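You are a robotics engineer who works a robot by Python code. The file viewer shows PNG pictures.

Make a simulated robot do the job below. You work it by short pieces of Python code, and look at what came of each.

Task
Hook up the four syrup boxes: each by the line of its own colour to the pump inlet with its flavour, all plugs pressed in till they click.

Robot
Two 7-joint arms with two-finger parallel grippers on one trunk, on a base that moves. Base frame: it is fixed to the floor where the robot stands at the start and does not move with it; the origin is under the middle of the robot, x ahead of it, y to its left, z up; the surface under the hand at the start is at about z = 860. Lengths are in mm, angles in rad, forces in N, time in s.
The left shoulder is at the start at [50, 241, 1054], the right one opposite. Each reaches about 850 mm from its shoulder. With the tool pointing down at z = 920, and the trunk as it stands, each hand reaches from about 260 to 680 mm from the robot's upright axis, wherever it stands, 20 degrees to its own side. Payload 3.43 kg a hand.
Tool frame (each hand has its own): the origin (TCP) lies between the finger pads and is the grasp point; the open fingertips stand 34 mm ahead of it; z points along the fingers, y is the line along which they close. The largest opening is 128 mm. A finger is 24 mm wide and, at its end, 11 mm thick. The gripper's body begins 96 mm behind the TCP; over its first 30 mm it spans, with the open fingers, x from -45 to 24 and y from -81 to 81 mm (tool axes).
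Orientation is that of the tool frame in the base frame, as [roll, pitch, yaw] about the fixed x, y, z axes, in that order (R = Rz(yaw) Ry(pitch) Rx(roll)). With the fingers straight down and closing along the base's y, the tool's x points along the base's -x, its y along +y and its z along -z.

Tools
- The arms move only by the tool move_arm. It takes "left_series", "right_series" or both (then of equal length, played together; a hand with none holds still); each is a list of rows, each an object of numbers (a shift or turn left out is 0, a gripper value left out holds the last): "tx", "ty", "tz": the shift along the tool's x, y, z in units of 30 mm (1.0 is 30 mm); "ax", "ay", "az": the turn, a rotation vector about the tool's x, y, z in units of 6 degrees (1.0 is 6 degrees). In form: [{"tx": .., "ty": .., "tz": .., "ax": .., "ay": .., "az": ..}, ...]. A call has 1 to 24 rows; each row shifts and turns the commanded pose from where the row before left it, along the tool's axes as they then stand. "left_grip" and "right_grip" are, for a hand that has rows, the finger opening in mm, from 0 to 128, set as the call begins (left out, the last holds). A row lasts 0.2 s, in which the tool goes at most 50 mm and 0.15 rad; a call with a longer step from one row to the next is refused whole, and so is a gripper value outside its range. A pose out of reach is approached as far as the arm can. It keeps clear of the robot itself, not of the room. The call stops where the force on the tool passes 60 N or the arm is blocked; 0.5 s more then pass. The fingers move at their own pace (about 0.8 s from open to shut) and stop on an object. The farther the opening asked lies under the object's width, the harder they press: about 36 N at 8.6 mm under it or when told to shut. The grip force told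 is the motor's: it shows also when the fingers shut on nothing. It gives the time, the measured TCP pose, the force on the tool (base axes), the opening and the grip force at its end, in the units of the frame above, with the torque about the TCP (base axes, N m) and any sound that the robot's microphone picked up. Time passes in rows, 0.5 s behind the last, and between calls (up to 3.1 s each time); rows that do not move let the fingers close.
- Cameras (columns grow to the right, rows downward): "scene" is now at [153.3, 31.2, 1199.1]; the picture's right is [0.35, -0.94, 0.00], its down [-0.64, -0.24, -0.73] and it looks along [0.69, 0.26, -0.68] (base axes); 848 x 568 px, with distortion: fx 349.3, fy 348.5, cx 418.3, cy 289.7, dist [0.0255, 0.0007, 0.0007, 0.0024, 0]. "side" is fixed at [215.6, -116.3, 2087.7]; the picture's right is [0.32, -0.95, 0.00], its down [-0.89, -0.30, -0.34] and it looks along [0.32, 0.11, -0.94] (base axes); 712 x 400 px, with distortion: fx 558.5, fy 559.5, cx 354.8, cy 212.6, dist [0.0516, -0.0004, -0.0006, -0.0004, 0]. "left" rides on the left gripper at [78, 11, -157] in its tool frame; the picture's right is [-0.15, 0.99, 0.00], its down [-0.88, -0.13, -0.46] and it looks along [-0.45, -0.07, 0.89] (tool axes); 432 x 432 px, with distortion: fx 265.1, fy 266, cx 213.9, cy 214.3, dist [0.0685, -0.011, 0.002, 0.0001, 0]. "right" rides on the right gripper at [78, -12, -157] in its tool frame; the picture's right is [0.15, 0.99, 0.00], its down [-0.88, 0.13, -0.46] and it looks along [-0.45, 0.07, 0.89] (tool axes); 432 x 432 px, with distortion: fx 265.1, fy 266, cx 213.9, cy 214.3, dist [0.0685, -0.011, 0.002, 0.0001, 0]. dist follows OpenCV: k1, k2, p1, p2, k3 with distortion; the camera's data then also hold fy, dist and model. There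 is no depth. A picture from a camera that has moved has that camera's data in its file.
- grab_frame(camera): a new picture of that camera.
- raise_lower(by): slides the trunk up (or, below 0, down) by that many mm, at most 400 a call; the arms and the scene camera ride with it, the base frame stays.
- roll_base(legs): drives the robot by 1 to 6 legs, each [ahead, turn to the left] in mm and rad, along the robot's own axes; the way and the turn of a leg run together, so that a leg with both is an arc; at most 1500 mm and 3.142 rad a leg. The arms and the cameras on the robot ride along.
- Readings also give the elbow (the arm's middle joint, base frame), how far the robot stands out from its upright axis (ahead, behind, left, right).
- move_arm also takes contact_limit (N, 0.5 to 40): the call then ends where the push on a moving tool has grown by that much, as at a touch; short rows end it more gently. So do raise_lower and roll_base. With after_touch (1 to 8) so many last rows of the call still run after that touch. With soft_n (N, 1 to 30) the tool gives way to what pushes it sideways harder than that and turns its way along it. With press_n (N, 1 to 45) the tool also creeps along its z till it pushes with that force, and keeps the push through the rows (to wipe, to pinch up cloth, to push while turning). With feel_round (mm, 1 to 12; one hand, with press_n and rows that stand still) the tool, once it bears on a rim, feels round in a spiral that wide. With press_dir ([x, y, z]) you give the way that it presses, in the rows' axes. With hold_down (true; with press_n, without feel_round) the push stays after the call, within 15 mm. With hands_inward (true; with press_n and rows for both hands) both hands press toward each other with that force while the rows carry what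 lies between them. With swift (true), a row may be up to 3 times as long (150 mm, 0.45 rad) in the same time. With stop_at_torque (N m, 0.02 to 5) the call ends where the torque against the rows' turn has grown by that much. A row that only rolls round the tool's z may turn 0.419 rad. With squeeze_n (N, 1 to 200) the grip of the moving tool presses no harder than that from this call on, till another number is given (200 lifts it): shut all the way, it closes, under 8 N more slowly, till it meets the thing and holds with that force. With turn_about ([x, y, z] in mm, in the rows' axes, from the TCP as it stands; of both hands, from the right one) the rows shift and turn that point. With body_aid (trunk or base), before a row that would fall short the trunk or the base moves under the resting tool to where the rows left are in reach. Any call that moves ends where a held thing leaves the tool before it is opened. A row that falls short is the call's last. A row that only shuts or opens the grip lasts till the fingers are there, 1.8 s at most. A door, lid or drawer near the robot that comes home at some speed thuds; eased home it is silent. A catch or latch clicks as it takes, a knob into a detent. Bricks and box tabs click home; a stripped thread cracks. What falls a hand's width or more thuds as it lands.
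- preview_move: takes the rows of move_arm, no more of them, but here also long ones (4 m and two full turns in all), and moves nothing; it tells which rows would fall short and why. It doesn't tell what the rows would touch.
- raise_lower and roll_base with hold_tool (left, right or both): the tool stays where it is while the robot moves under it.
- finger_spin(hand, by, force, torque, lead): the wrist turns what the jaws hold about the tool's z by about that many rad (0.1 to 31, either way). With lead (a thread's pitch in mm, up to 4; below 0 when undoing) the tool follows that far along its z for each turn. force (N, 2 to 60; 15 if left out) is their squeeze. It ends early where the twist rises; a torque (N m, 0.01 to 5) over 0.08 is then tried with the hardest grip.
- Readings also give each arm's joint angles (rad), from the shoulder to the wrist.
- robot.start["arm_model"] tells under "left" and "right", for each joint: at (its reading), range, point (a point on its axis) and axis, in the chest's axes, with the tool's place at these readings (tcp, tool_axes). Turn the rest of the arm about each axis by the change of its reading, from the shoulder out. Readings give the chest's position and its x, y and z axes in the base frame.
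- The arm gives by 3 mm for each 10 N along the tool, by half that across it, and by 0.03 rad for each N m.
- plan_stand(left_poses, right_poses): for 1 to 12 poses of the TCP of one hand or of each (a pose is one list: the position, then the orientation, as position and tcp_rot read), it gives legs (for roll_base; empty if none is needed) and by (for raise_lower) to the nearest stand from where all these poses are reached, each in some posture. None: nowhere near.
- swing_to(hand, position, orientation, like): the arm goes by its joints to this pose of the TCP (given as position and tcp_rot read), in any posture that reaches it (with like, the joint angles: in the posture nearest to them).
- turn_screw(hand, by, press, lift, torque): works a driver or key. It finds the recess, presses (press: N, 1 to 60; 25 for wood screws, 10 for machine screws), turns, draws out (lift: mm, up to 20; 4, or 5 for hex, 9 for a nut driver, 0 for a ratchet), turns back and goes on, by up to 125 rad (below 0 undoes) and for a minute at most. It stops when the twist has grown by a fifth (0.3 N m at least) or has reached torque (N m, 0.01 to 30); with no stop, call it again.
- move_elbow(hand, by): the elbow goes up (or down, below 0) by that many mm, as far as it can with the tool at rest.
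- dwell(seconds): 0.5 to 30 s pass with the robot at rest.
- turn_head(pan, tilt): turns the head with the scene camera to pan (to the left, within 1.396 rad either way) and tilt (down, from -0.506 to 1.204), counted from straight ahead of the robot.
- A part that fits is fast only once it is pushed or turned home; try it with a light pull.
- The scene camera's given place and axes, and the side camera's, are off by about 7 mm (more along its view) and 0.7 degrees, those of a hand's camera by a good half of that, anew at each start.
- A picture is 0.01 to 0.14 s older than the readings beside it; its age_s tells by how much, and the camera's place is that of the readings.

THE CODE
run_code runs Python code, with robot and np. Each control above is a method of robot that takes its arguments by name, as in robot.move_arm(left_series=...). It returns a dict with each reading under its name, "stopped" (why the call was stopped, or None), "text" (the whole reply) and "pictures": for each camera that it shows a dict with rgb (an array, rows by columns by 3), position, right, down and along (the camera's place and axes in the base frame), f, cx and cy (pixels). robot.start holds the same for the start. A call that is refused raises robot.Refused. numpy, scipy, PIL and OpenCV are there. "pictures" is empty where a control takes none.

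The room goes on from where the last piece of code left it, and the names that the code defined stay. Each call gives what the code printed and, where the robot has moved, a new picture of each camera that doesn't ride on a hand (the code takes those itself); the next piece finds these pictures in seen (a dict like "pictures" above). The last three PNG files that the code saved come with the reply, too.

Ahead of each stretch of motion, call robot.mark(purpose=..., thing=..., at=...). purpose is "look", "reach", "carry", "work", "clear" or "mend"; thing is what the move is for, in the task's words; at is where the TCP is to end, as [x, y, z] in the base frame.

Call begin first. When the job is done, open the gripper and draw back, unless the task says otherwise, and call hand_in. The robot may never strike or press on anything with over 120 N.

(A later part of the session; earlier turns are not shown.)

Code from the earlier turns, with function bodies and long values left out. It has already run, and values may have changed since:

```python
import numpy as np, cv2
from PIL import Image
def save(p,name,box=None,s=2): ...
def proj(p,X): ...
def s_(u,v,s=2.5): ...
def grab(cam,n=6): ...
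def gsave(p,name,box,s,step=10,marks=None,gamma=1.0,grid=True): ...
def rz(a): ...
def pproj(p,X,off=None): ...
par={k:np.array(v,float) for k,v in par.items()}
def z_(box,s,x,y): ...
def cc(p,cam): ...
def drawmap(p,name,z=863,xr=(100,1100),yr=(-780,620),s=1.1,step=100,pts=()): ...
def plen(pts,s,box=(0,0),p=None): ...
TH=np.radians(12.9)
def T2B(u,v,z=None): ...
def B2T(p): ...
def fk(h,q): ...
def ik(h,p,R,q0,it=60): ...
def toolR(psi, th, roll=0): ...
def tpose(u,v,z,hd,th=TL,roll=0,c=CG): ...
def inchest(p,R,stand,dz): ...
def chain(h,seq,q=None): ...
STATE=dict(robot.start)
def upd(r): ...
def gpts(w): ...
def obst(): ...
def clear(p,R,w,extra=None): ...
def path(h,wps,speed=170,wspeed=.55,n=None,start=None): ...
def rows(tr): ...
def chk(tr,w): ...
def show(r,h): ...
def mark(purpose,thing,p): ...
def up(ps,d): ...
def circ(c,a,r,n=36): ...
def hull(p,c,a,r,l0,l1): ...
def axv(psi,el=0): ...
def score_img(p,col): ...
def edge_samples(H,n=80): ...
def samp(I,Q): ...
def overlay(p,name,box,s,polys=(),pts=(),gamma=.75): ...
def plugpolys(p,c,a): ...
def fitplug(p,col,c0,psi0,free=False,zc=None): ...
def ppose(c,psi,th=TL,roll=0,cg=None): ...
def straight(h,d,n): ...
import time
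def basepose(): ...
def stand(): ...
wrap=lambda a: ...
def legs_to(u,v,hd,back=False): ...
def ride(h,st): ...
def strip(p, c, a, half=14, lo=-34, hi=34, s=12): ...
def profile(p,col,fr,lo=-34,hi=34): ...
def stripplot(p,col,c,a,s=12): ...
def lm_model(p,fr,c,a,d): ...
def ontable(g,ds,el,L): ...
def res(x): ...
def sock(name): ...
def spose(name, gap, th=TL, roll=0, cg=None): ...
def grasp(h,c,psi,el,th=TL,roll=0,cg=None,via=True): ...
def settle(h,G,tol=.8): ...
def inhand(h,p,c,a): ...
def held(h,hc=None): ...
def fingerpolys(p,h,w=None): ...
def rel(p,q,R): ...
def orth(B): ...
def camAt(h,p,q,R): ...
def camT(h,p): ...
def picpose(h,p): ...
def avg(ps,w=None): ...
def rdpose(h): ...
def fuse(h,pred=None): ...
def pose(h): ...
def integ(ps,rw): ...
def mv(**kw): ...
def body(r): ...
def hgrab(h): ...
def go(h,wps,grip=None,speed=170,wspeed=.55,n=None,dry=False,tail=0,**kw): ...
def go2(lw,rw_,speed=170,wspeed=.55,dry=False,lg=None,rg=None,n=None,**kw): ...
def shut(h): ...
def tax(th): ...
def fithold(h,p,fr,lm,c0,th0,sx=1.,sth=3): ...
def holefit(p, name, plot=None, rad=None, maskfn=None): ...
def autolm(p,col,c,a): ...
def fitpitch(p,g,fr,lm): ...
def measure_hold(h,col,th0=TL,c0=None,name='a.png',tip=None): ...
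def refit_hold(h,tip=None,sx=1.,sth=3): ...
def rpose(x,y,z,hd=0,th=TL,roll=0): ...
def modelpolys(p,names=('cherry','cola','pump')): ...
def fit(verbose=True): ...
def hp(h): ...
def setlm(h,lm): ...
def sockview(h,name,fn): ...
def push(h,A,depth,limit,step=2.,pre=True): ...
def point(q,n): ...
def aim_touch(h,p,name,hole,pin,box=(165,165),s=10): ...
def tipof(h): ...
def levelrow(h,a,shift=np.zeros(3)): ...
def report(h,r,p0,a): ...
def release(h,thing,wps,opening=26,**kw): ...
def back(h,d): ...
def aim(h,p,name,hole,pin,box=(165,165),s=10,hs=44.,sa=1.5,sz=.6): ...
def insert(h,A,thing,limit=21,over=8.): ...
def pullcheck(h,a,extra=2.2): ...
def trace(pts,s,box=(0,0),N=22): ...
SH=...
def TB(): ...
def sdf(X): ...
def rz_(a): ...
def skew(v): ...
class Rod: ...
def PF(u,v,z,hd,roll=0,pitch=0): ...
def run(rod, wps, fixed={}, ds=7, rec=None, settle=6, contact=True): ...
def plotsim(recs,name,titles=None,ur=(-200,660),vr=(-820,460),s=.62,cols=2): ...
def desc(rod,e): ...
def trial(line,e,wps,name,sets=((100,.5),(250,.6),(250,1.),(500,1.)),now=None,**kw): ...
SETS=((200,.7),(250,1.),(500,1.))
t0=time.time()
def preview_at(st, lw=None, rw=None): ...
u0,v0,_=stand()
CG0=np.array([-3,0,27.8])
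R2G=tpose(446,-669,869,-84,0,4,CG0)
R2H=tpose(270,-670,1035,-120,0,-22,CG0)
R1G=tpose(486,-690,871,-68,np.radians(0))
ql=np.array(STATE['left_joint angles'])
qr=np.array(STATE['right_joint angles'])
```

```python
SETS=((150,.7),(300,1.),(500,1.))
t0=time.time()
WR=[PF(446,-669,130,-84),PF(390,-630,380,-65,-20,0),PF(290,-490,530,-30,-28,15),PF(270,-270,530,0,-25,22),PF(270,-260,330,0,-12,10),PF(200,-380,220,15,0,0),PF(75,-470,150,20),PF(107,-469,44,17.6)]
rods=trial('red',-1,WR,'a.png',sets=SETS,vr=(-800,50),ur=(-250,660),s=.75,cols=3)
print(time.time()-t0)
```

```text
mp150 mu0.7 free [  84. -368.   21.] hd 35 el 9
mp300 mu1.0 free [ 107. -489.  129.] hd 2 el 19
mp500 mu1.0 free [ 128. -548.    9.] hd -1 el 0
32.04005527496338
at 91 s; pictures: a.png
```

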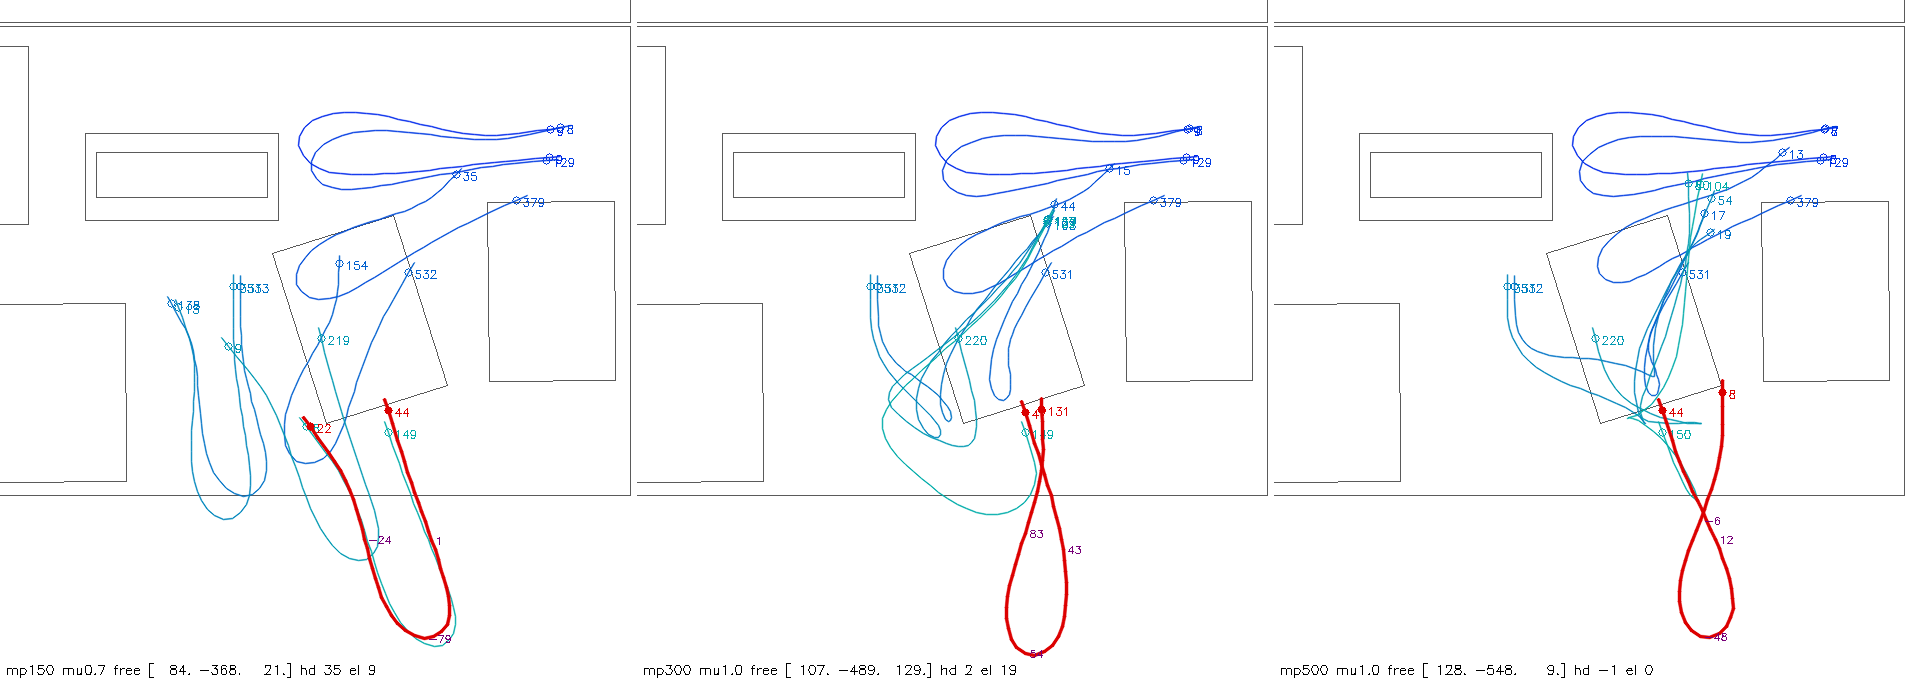

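```python
R1G=tpose(486,-690,872,-68,np.radians(17))
for hp_,ro,hd in(((255,-680),-25,-110),((240,-660),-25,-125),((230,-690),-20,-115)):
    R2H=tpose(*hp_,1020,hd,0,ro,CG0)
    for h in(-44,-48): preview_at((u0,v0,h),lw=[up(R1G,200),R1G],rw=[R2H])
    print(clear(*R2H,18)['cola'])
    trial('red',-1,[PF(446,-669,100,-84),PF(410,-670,165,-95,ro*.3),PF(*hp_,160,hd,ro)],'a.png',sets=SETS,vr=(-900,-100),ur=(0,660),s=.8,cols=3)
```

```text
(np.float64(-230.9683619315483), np.float64(-441.57885610726373), -44) every row is in reach
(np.float64(-230.9683619315483), np.float64(-441.57885610726373), -48) every row is in reach
17.339670815566222
mp150 mu0.7 free [ 465. -747.   11.] hd -73 el -13
mp300 mu1.0 free [ 486. -698.   11.] hd -65 el -19
mp500 mu1.0 free [ 485. -682.   12.] hd -63 el -22
(np.float64(-230.9683619315483), np.float64(-441.57885610726373), -44) every row is in reach
(np.float64(-230.9683619315483), np.float64(-441.57885610726373), -48) right hand would fall short: row 18, 19, 20 (row 18: the arm would meet the robot's body; short by 5.0 mm and 0.017 rad; no clear posture reaches the last pose from here; it does with the tool turned by [0.122, 0.227, 0.07] rad about the base axes; with body_aid the robot looks for a place from which the rows are in reach)
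17.339670815566222
mp150 mu0.7 free [ 461. -755.   10.] hd -75 el -8
mp300 mu1.0 free [ 487. -702.   11.] hd -68 el -17
mp500 mu1.0 free [ 485. -682.   11.] hd -66 el -20
(np.float64(-230.9683619315483), np.float64(-441.57885610726373), -44) every row is in reach
(np.float64(-230.9683619315483), np.float64(-441.57885610726373), -48) every row is in reach
18.825245333036463
mp150 mu0.7 free [ 451. -768.   11.] hd -74 el -14
mp300 mu1.0 free [ 487. -719.   12.] hd -61 el -20
mp500 mu1.0 free [ 483. -687.   13.] hd -53 el -26
at 91 s; pictures: scene, side, a.png
```

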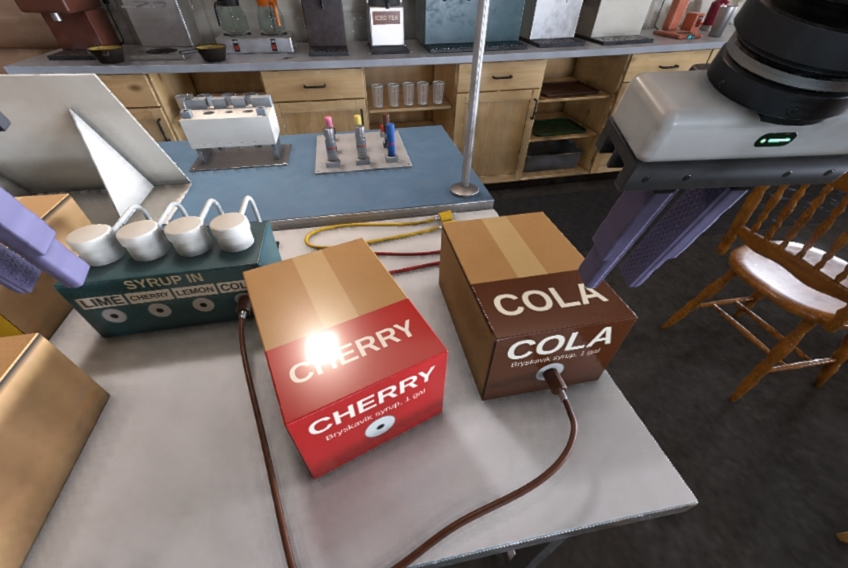

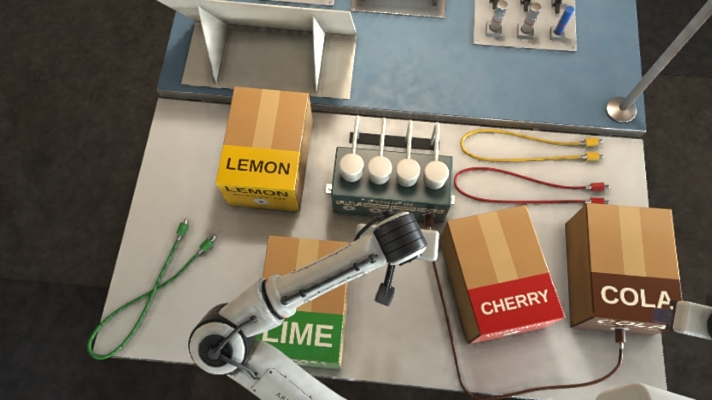

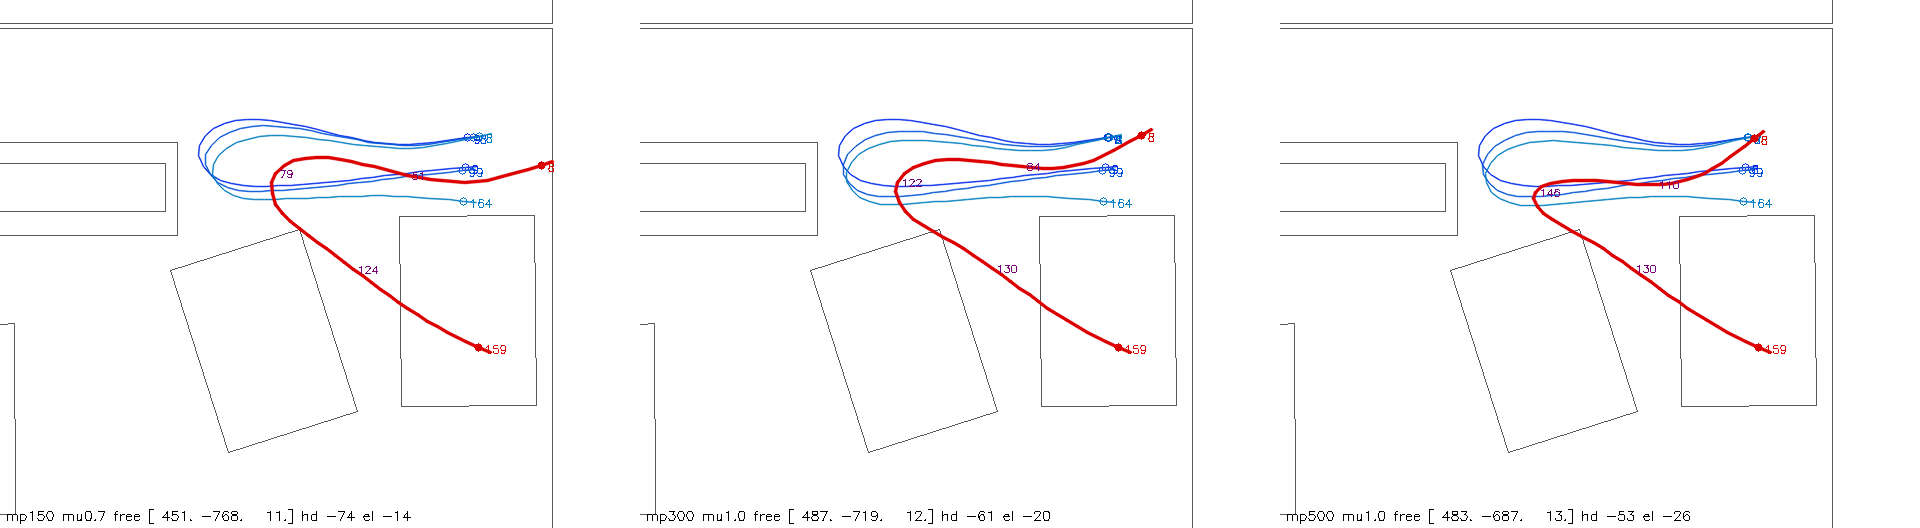

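```python
def turn_to(hd,**kw):
    a=float(wrap(np.radians(hd)+TH-basepose()[1]));r=body(robot.roll_base(legs=[[0,a]],**kw));print('turn',r['stopped'],stand());return r
mark('reach','red line plug (near)',ride('right',(u0,v0,22)))
turn_to(22)
RW=[tpose(400,-635,1075,-65,np.radians(4),3,CG0),up(R2G,150),up(R2G,55)]
LW=[rpose(450,470,1130,-15)]
mark('reach','red line plug (near)',RW[-1][0])
go2(LW,RW,lg=30,rg=26)
R7=hgrab('right');p=cc(R7,'right');save(R7,'a.png',s=2.5)
r2=fitplug(p,'red',T2B(446,-669),np.radians(-84)+TH);r1=fitplug(p,'red',T2B(483,-671),np.radians(-81)+TH)
overlay(p,'b.png',(140,100,320,250),7,plugpolys(p,r2[0],axv(r2[1]))+plugpolys(p,r1[0],axv(r1[1]))+fingerpolys(p,'right'))
im,fr,lm=autolm(p,'red',r2[0],axv(r2[1]));Image.fromarray(im).save('c.png');fitpitch(p,r2,fr,lm)
```

```text
turn None [-230.7 -439.4   22.3]
rows 26 clear {}
rows 26 clear {'table': 56, 'cola': 23}
hand gap 340
stopped None | t 98.8 left [ 226.5  220.5 1155.7] T [  -2.4  164.4 1155.7] rot [3.138, 0.261, -2.788] F [-0.1, 0.6, -0.3] w 30.4 0.1 elb [-58.8, 90.8, 1221.6]
stopped None | t 98.8 right [ 850.8 -488.2  951.9] T [ 448.  -665.9  951.9] rot [-3.073, 0.0, 1.902] F [0.3, 0.7, -0.1] w 26.5 0.1 elb [620.0, -654.3, 1190.4]
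  err [ 1.1 -0.4 -1.4] [0.4 0.  0.2]
red c [ 850.2 -492.5  869.1] T [ 446.5 -669.8  869.1] hd -88.1 r,L 9.3 27.5
red c [ 888.5 -488.9  869.1] T [ 484.6 -674.9  869.1] hd -84.1 r,L 9.3 27.5
model [-26.5 -12.7 -11.1  16.8  26.8] found [-27.1 -12.7   nan  16.    nan]
ds,pitch -1.2 -3.4 [ 0.8 -1.3  0.5]
at 99 s; pictures: scene, side, a.png, b.png, c.png
```

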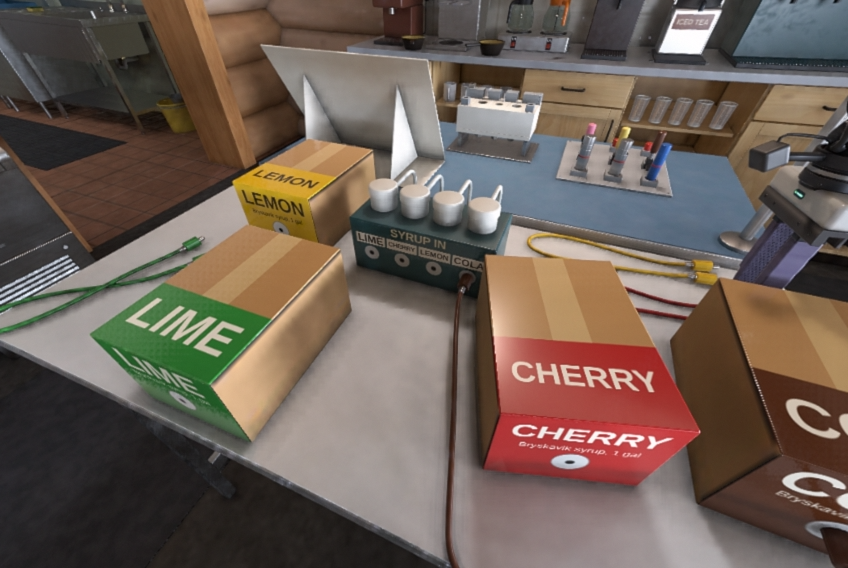

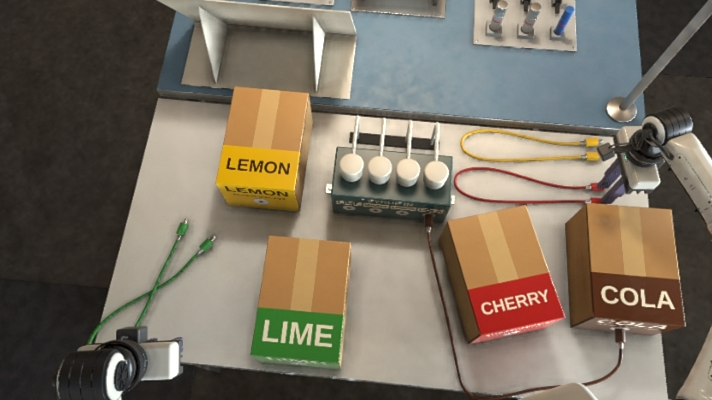

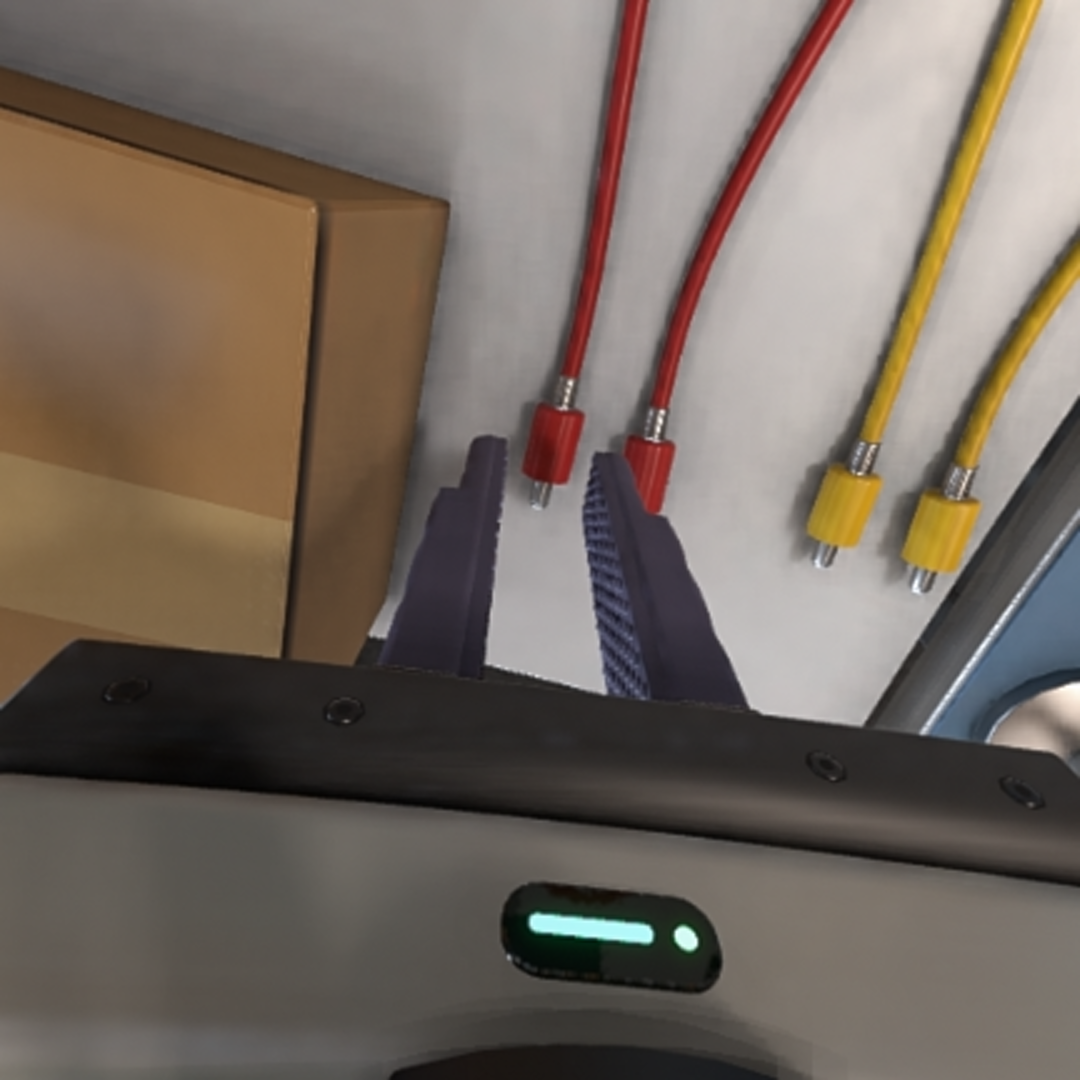

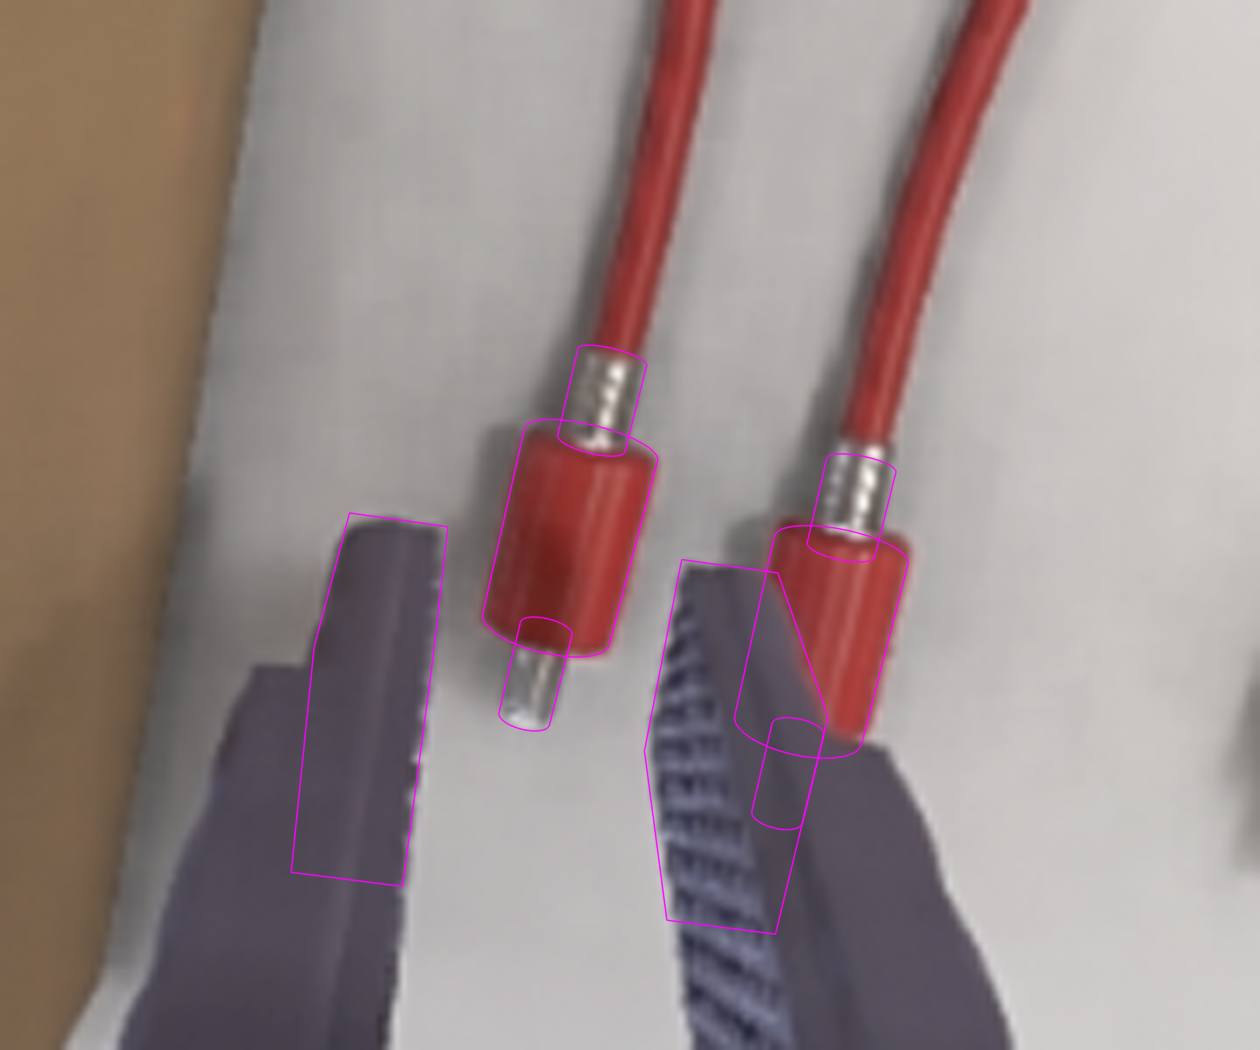

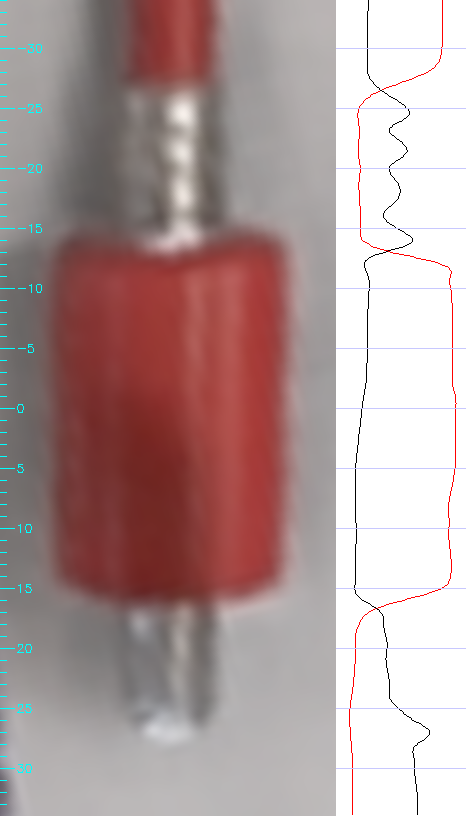

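```python
print(pproj(p,np.array([point(par,('cola',1,1,1)),point(par,('cola',1,1,0))])),s_(317,205),s_(449,202))
y2=fitplug(p,'yellow',T2B(561,-664),np.radians(-81)+TH);y1=fitplug(p,'yellow',T2B(598,-664),np.radians(-81)+TH)
c2=r2[0]+axv(r2[1])*-.3
G=ppose(c2,r2[1],0,np.radians(4),CG0);print(clear(*G,26))
mark('reach','red line plug (near)',G[0])
go('right',[up(G,28),up(G,14)],speed=90)
go('right',[G],speed=25,contact_limit=6)
R8=hgrab('right');p=cc(R8,'right');g=fitplug(p,'red',c2,r2[1]);print('in tool',inhand('right',p,g[0],axv(g[1])))
overlay(p,'a.png',(160,130,280,250),9,plugpolys(p,c2,axv(r2[1]))+fingerpolys(p,'right'))
```

```text
[[125.   79.4]
 [179.6  79.9]] (126.5, 81.7) (179.3, 80.5)
yellow c [ 961.8 -461.4  869.1] T [ 562.2 -664.5  869.1] hd -83.7 r,L 9.3 27.5
yellow c [ 999.3 -452.6  869.1] T [ 600.7 -664.2  869.1] hd -78.7 r,L 9.3 27.5
{'table': np.float64(1.3711910447859736), 'lime': 481.83181472326265, 'lemon': 579.8722847419434, 'cherry': 116.00051202446917, 'cola': 9.107542906417024, 'pump': 253.46277334898366, 'heads': 254.53206755889752}
rows 4 clear {'table': 15, 'cola': 22}
stopped None | t 100.0 right [ 851.6 -488.5  911.7] T [ 448.7 -666.3  911.7] rot [-3.071, 0.001, 1.832] F [0.0, -0.2, 0.2] w 26.5 0.0 elb [618.4, -653.4, 1175.9]
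  err [0.3 0.2 0.9] [-0.1  0.   0.1]
rows 5 clear {'table': 1, 'cola': 9}
stopped None | t 101.3 right [ 851.9 -488.4  897.1] T [ 449.1 -666.2  897.1] rot [-3.071, 0.001, 1.83] F [0.5, 0.2, -0.4] w 26.5 0.0 elb [622.9, -653.8, 1170.2]
  err [0.7 0.4 0.3] [-0.   0.   0.1]
red c [ 850.4 -492.7  869.1] T [ 446.6 -670.1  869.1] hd -88.9 r,L 9.3 27.5
in tool (array([-3.8, -0.6, 28.2]), array([-1., -0.,  0.]))
at 101 s; pictures: scene, side, a.png
```

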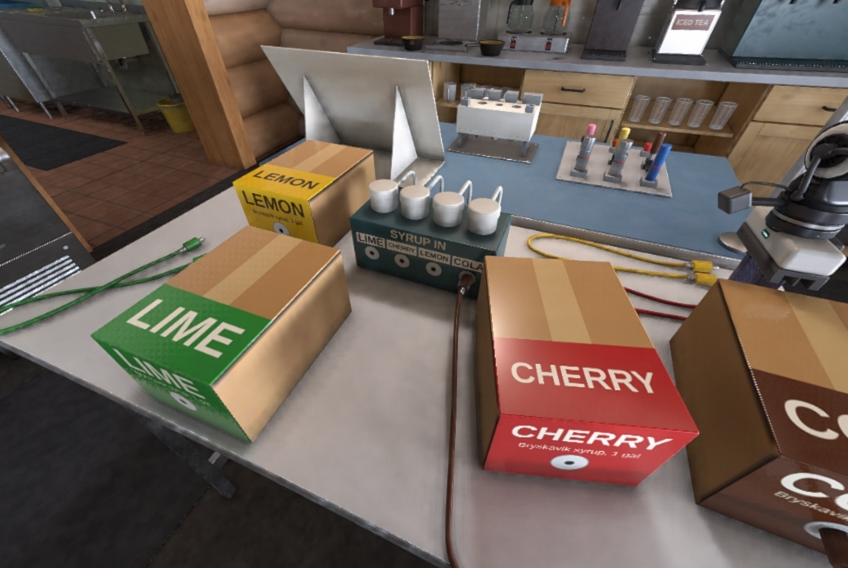

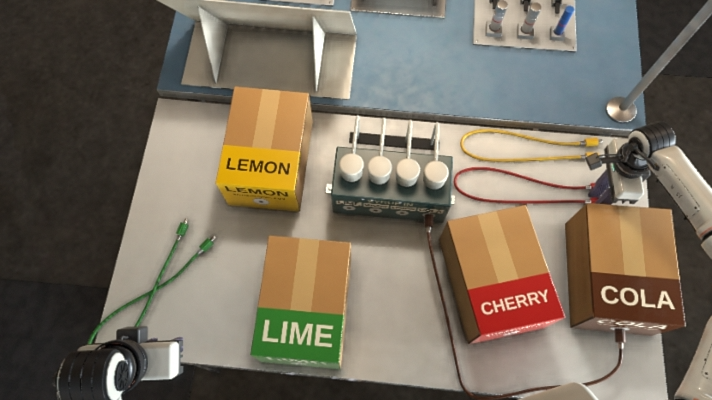

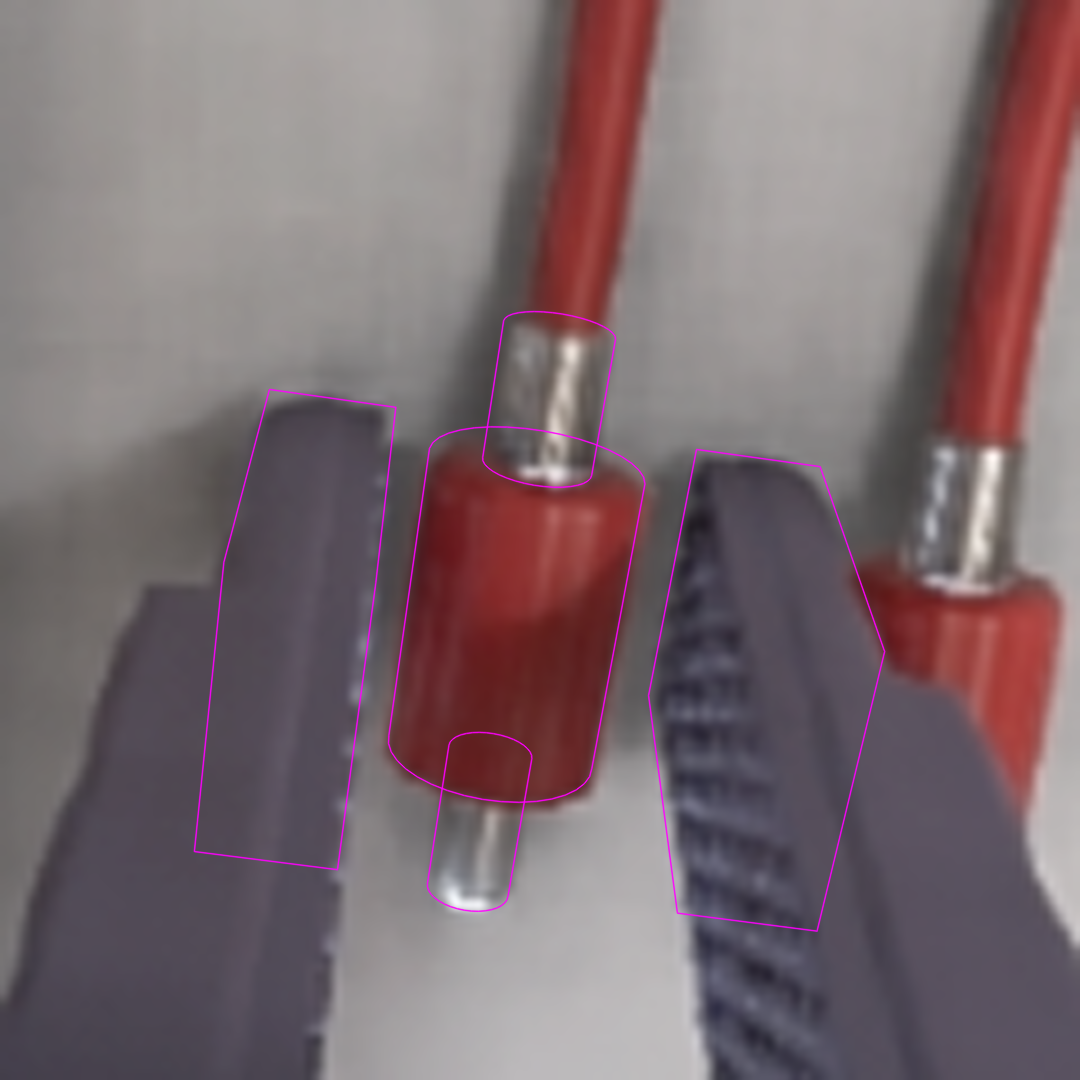

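```python
shut('right');measure_hold('right','red',0.,CG0)
R2H=tpose(258,-665,1022,-110,0,-25,CG0)
RW=[up(pose('right'),110),tpose(405,-662,1030,-95,0,-8,CG0),R2H]
mark('carry','red line plug (near)',R2H[0])
go('right',RW,speed=150)
S4=grab('side');drawmap(cc(S4,'side'),'b.png',xr=(450,1100),yr=(-700,-100),s=2,step=50)
C8=grab('scene')
```

```text
stopped None | t 102.1 right [ 852.2 -488.2  897.3] T [ 449.4 -666.2  897.3] rot [-3.071, 0.001, 1.83] F [0.2, -0.2, 0.7] w 17.6 35.8 elb [622.9, -653.8, 1170.2]
  > left_mean force: [0.14, 0.16, -0.2]
  > right_mean force: [0.09, 0.23, 0.24]
model [-31.4 -14.6 -12.3  21.   31.8] found [-32.  -14.6   nan  20.8   nan]
right hold [-2.9 27.7] tilt -0.9 [ 0.8 -1.1  0.2]
rows 15 clear {'table': 6, 'cola': 14}
stopped None | t 105.6 right [ 652.9 -525.8 1046.2] T [ 246.7 -658.3 1046.2] rot [2.703, -0.003, 1.44] F [0.2, 0.3, -1.1] w 17.6 35.9 elb [537.1, -802.2, 1181.8]
  err [-1.2 -0.4 -1. ] [ 0.1 -0.1 -0.2]
at 106 s; pictures: scene, side, a.png, b.png
```

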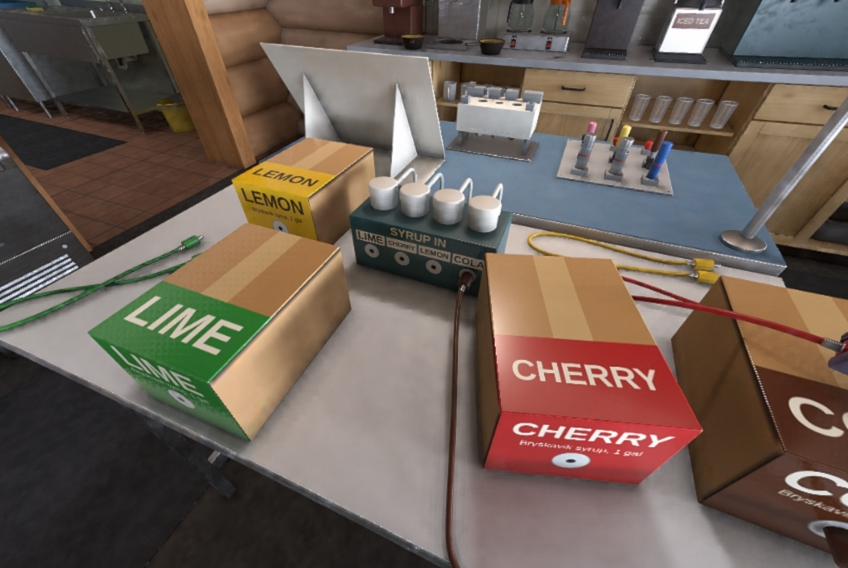

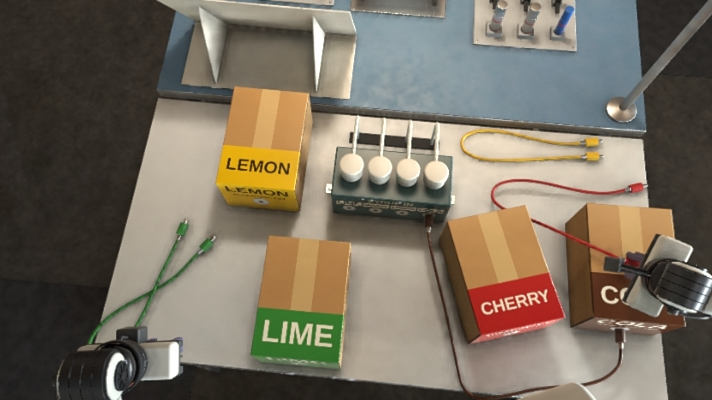

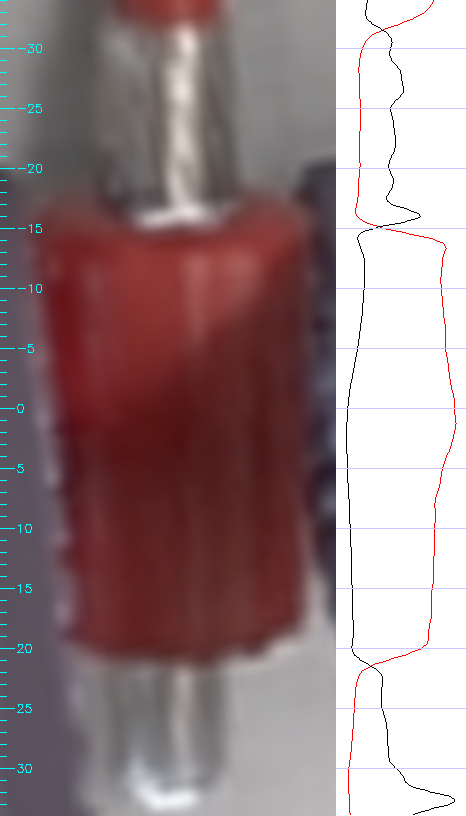

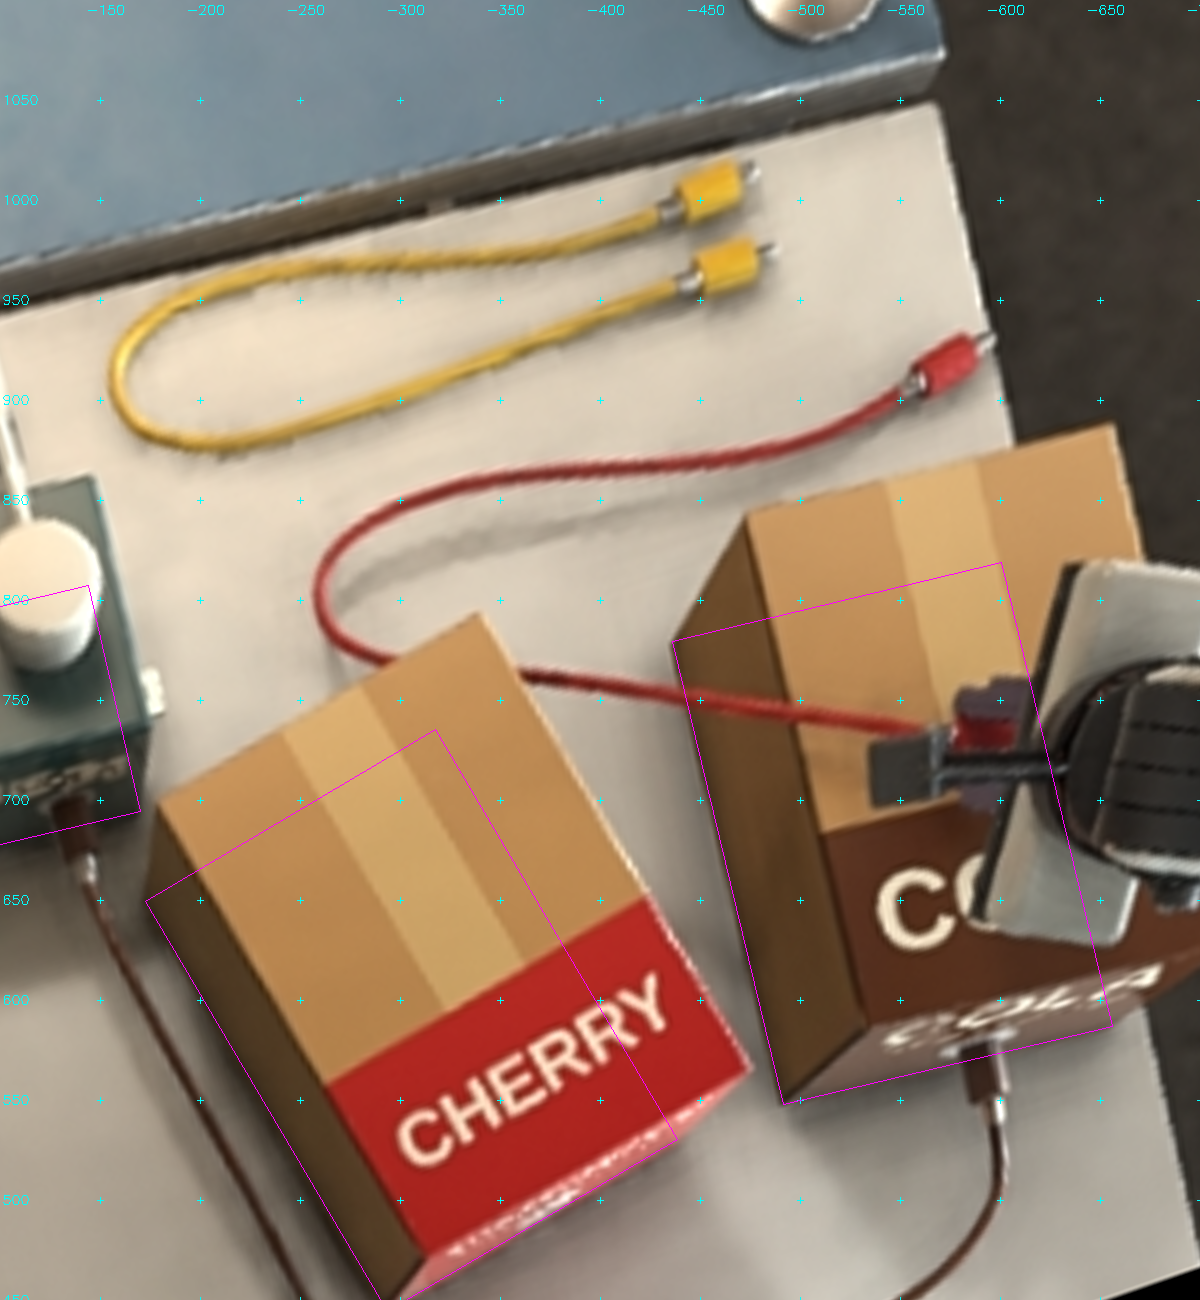

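```python
def W3(X): return np.array([T2B(x[0],x[1],x[2]+par['z0'][0]) for x in X])
def linemask(p,col):
    im=p['rgb'].astype(float);R_,G_,B_=im[...,0],im[...,1],im[...,2]
    return {'red':(R_>G_*1.7)&(R_>B_*1.7),'yellow':(R_>B_*1.7)&(G_>B_*1.45),'green':(G_>R_*1.25)&(G_>B_*1.25)}[col]
Sx=cc(S4,'side');Cx=cc(C8,'scene');r1=fitplug(Sx,'red',np.array([913.,-572]),np.radians(-58))
c,ah=held('right');print(B2T(c)-[0,0,859.8])
WP=[PF(446.5,-670,119,-88,4),PF(405,-662,170,-95,-8),PF(257,-665,161,-110,-25)]
SH['red'][[0,-1],0]+=1
res_=[];t0=time.time();polysS=[];polysC=[]
for mp,mu in((40,.5),(40,1),(100,.3),(100,.6),(100,1),(170,.3),(170,.6),(170,1),(280,.3),(280,.6)):
    rod=Rod(SH['red'],1.4e7,mp,mu)
    for _ in range(5): rod.step({})
    run(rod,{-1:WP},ds=9);X=rod.X();uv=pproj(Sx,W3(X));print(mp,mu,desc(rod,0),'apex px',uv[uv[:,0].argmin()],'z',X[[10,17,24,31],2].round());res_.append(rod)
print('seen apex px',proj(Sx,[[805,-259,863]]),time.time()-t0)
gsave(C8,'a.png',(600,240,848,380),6,grid=False)
```

```text
red c [ 913.1 -569.6  869.1] T [ 490.6 -759.1  869.1] hd -72.4 r,L 9.3 27.5
[ 256.8 -665.   161.2]
40 0.5 [ 401. -740.   11.] hd -88 el -13 apex px [491.5 186.1] z [42. 61. 69. 92.]
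40 1 [ 401. -748.   11.] hd -88 el -10 apex px [492.5 184.3] z [36. 50. 52. 79.]
100 0.3 [ 401. -742.   11.] hd -88 el -12 apex px [491.9 186.5] z [41. 59. 66. 90.]
100 0.6 [ 423. -744.   11.] hd -83 el -13 apex px [491.2 181.1] z [41. 59. 67. 92.]
100 1 [ 471. -734.   11.] hd -72 el -13 apex px [487.7 181.8] z [43. 63. 72. 94.]
170 0.3 [ 401. -746.   11.] hd -88 el -12 apex px [492.6 186.9] z [39. 55. 62. 88.]
170 0.6 [ 466. -736.   11.] hd -73 el -13 apex px [488.2 181.7] z [42. 62. 71. 94.]
170 1 [ 485. -713.   11.] hd -68 el -15 apex px [483.8 181. ] z [ 51.  80.  91. 103.]
280 0.3 [ 450. -744.   10.] hd -76 el -12 apex px [490.  182.6] z [39. 56. 63. 89.]
280 0.6 [ 482. -720.   11.] hd -69 el -15 apex px [485.7 179.5] z [ 50.  77.  89. 105.]
seen apex px [[492.2 190.6]] 23.375585556030273
at 106 s; pictures: a.png
```

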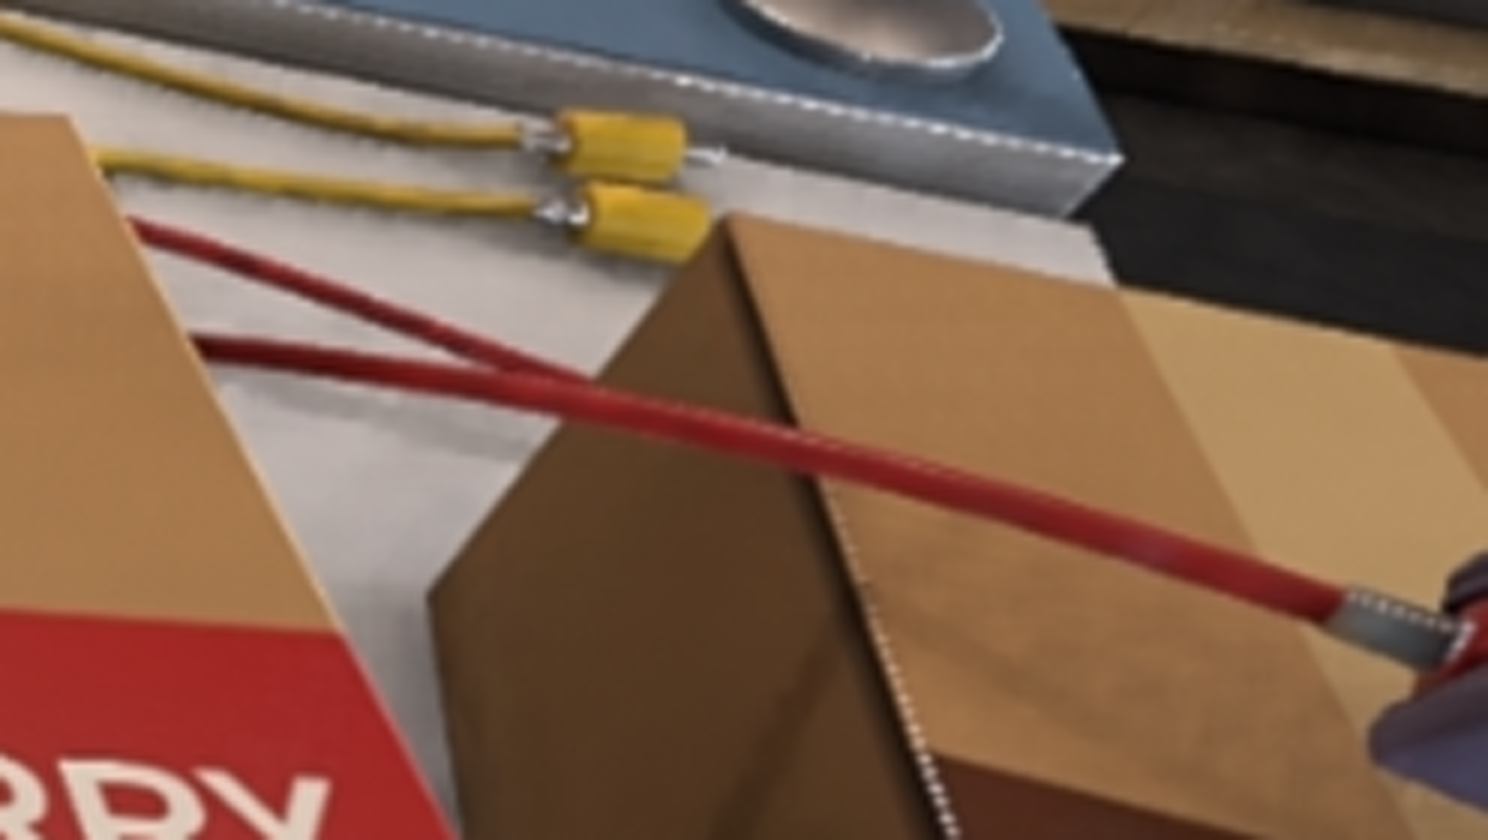

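```python
obsS=pproj(Sx,np.array([[1100-y/2,-100-x/2,863] for x,y in[(900,395),(800,445),(700,462),(550,472),(430,495),(345,545),(318,600),(340,640),(385,662),(530,677),(700,700),(850,717)]]))
obsC=np.array([z_((600,240),6,*a) for a in[(135,228),(350,300),(560,385),(200,347),(500,392),(800,448),(1100,535)]])
def shapeerr(X,pairs):
    e=[]
    for p,ob in pairs:
        uv=pproj(p,W3(X));t=np.linspace(0,len(uv)-1,600);Q=np.stack([np.interp(t,np.arange(len(uv)),uv[:,k]) for k in(0,1)],1);e.append(np.sqrt((np.linalg.norm(ob[:,None]-Q[None],axis=2).min(1)**2).mean()))
    return np.array(e)
t0=time.time();RES={}
for EI in(.5e7,.9e7,1.4e7):
  for mp,mu,tw in((60,.6,.8),(130,.5,.8),(130,.9,.8),(250,.4,.8),(130,.7,.2),(250,.5,.2)):
    rod=Rod(SH['red'],EI,mp,mu,tw)
    for _ in range(5): rod.step({})
    run(rod,{-1:WP},ds=9);X=rod.X();RES[EI,mp,mu,tw]=rod;print(EI,mp,mu,tw,desc(rod,0),'err px',shapeerr(X,[(Sx,obsS),(Cx,obsC)]),'z',X[[10,17,24,31],2].round())
print(time.time()-t0)
```

```text
5000000.0 60 0.6 0.8 [ 496. -748.    9.] hd -66 el 0 err px [3.9 6.7] z [ 6.  3. 11. 60.]
5000000.0 130 0.5 0.8 [ 497. -745.    9.] hd -66 el 0 err px [4.1 6.7] z [ 6.  3. 11. 61.]
5000000.0 130 0.9 0.8 [ 497. -723.    9.] hd -66 el -0 err px [4.7 4.4] z [ 5.  5. 29. 77.]
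5000000.0 250 0.4 0.8 [ 497. -739.    9.] hd -66 el -0 err px [4.6 6.6] z [ 6.  3. 15. 65.]
5000000.0 130 0.7 0.2 [ 500. -725.    9.] hd -64 el 1 err px [5.1 4.1] z [ 5.  4. 29. 79.]
5000000.0 250 0.5 0.2 [ 498. -723.    9.] hd -62 el 0 err px [5.7 3.7] z [ 5.  4. 32. 83.]
9000000.0 60 0.6 0.8 [ 460. -765.   10.] hd -73 el -4 err px [6.5 6.4] z [15. 11. 12. 60.]
9000000.0 130 0.5 0.8 [ 478. -755.   10.] hd -69 el -5 err px [4.  5.3] z [17. 15. 19. 66.]
9000000.0 130 0.9 0.8 [ 488. -737.   10.] hd -68 el -8 err px [2.8 5.2] z [27. 36. 47. 82.]
9000000.0 250 0.4 0.8 [ 484. -751.    9.] hd -68 el -4 err px [3.3 5. ] z [16. 16. 20. 66.]
9000000.0 130 0.7 0.2 [ 483. -751.    9.] hd -65 el 0 err px [5.9 6.5] z [ 6.  3. 15. 68.]
9000000.0 250 0.5 0.2 [ 486. -734.    9.] hd -64 el -6 err px [7.6 4.1] z [12.  3. 30. 89.]
14000000.0 60 0.6 0.8 [ 401. -739.   11.] hd -88 el -13 err px [12.7  6.4] z [42. 62. 69. 92.]
14000000.0 130 0.5 0.8 [ 428. -745.   11.] hd -81 el -12 err px [9.1 6.2] z [40. 57. 65. 91.]
14000000.0 130 0.9 0.8 [ 474. -732.   11.] hd -71 el -13 err px [5.1 7.9] z [44. 65. 73. 95.]
14000000.0 250 0.4 0.8 [ 463. -738.   11.] hd -74 el -13 err px [5.5 7. ] z [41. 61. 70. 93.]
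14000000.0 130 0.7 0.2 [ 469. -736.   10.] hd -73 el -6 err px [5.3 6.6] z [31. 57. 71. 94.]
14000000.0 250 0.5 0.2 [ 475. -731.    9.] hd -72 el -6 err px [5.2 7.2] z [33. 62. 77. 97.]
64.50805926322937
at 106 s; pictures: none, as the robot has not moved
```

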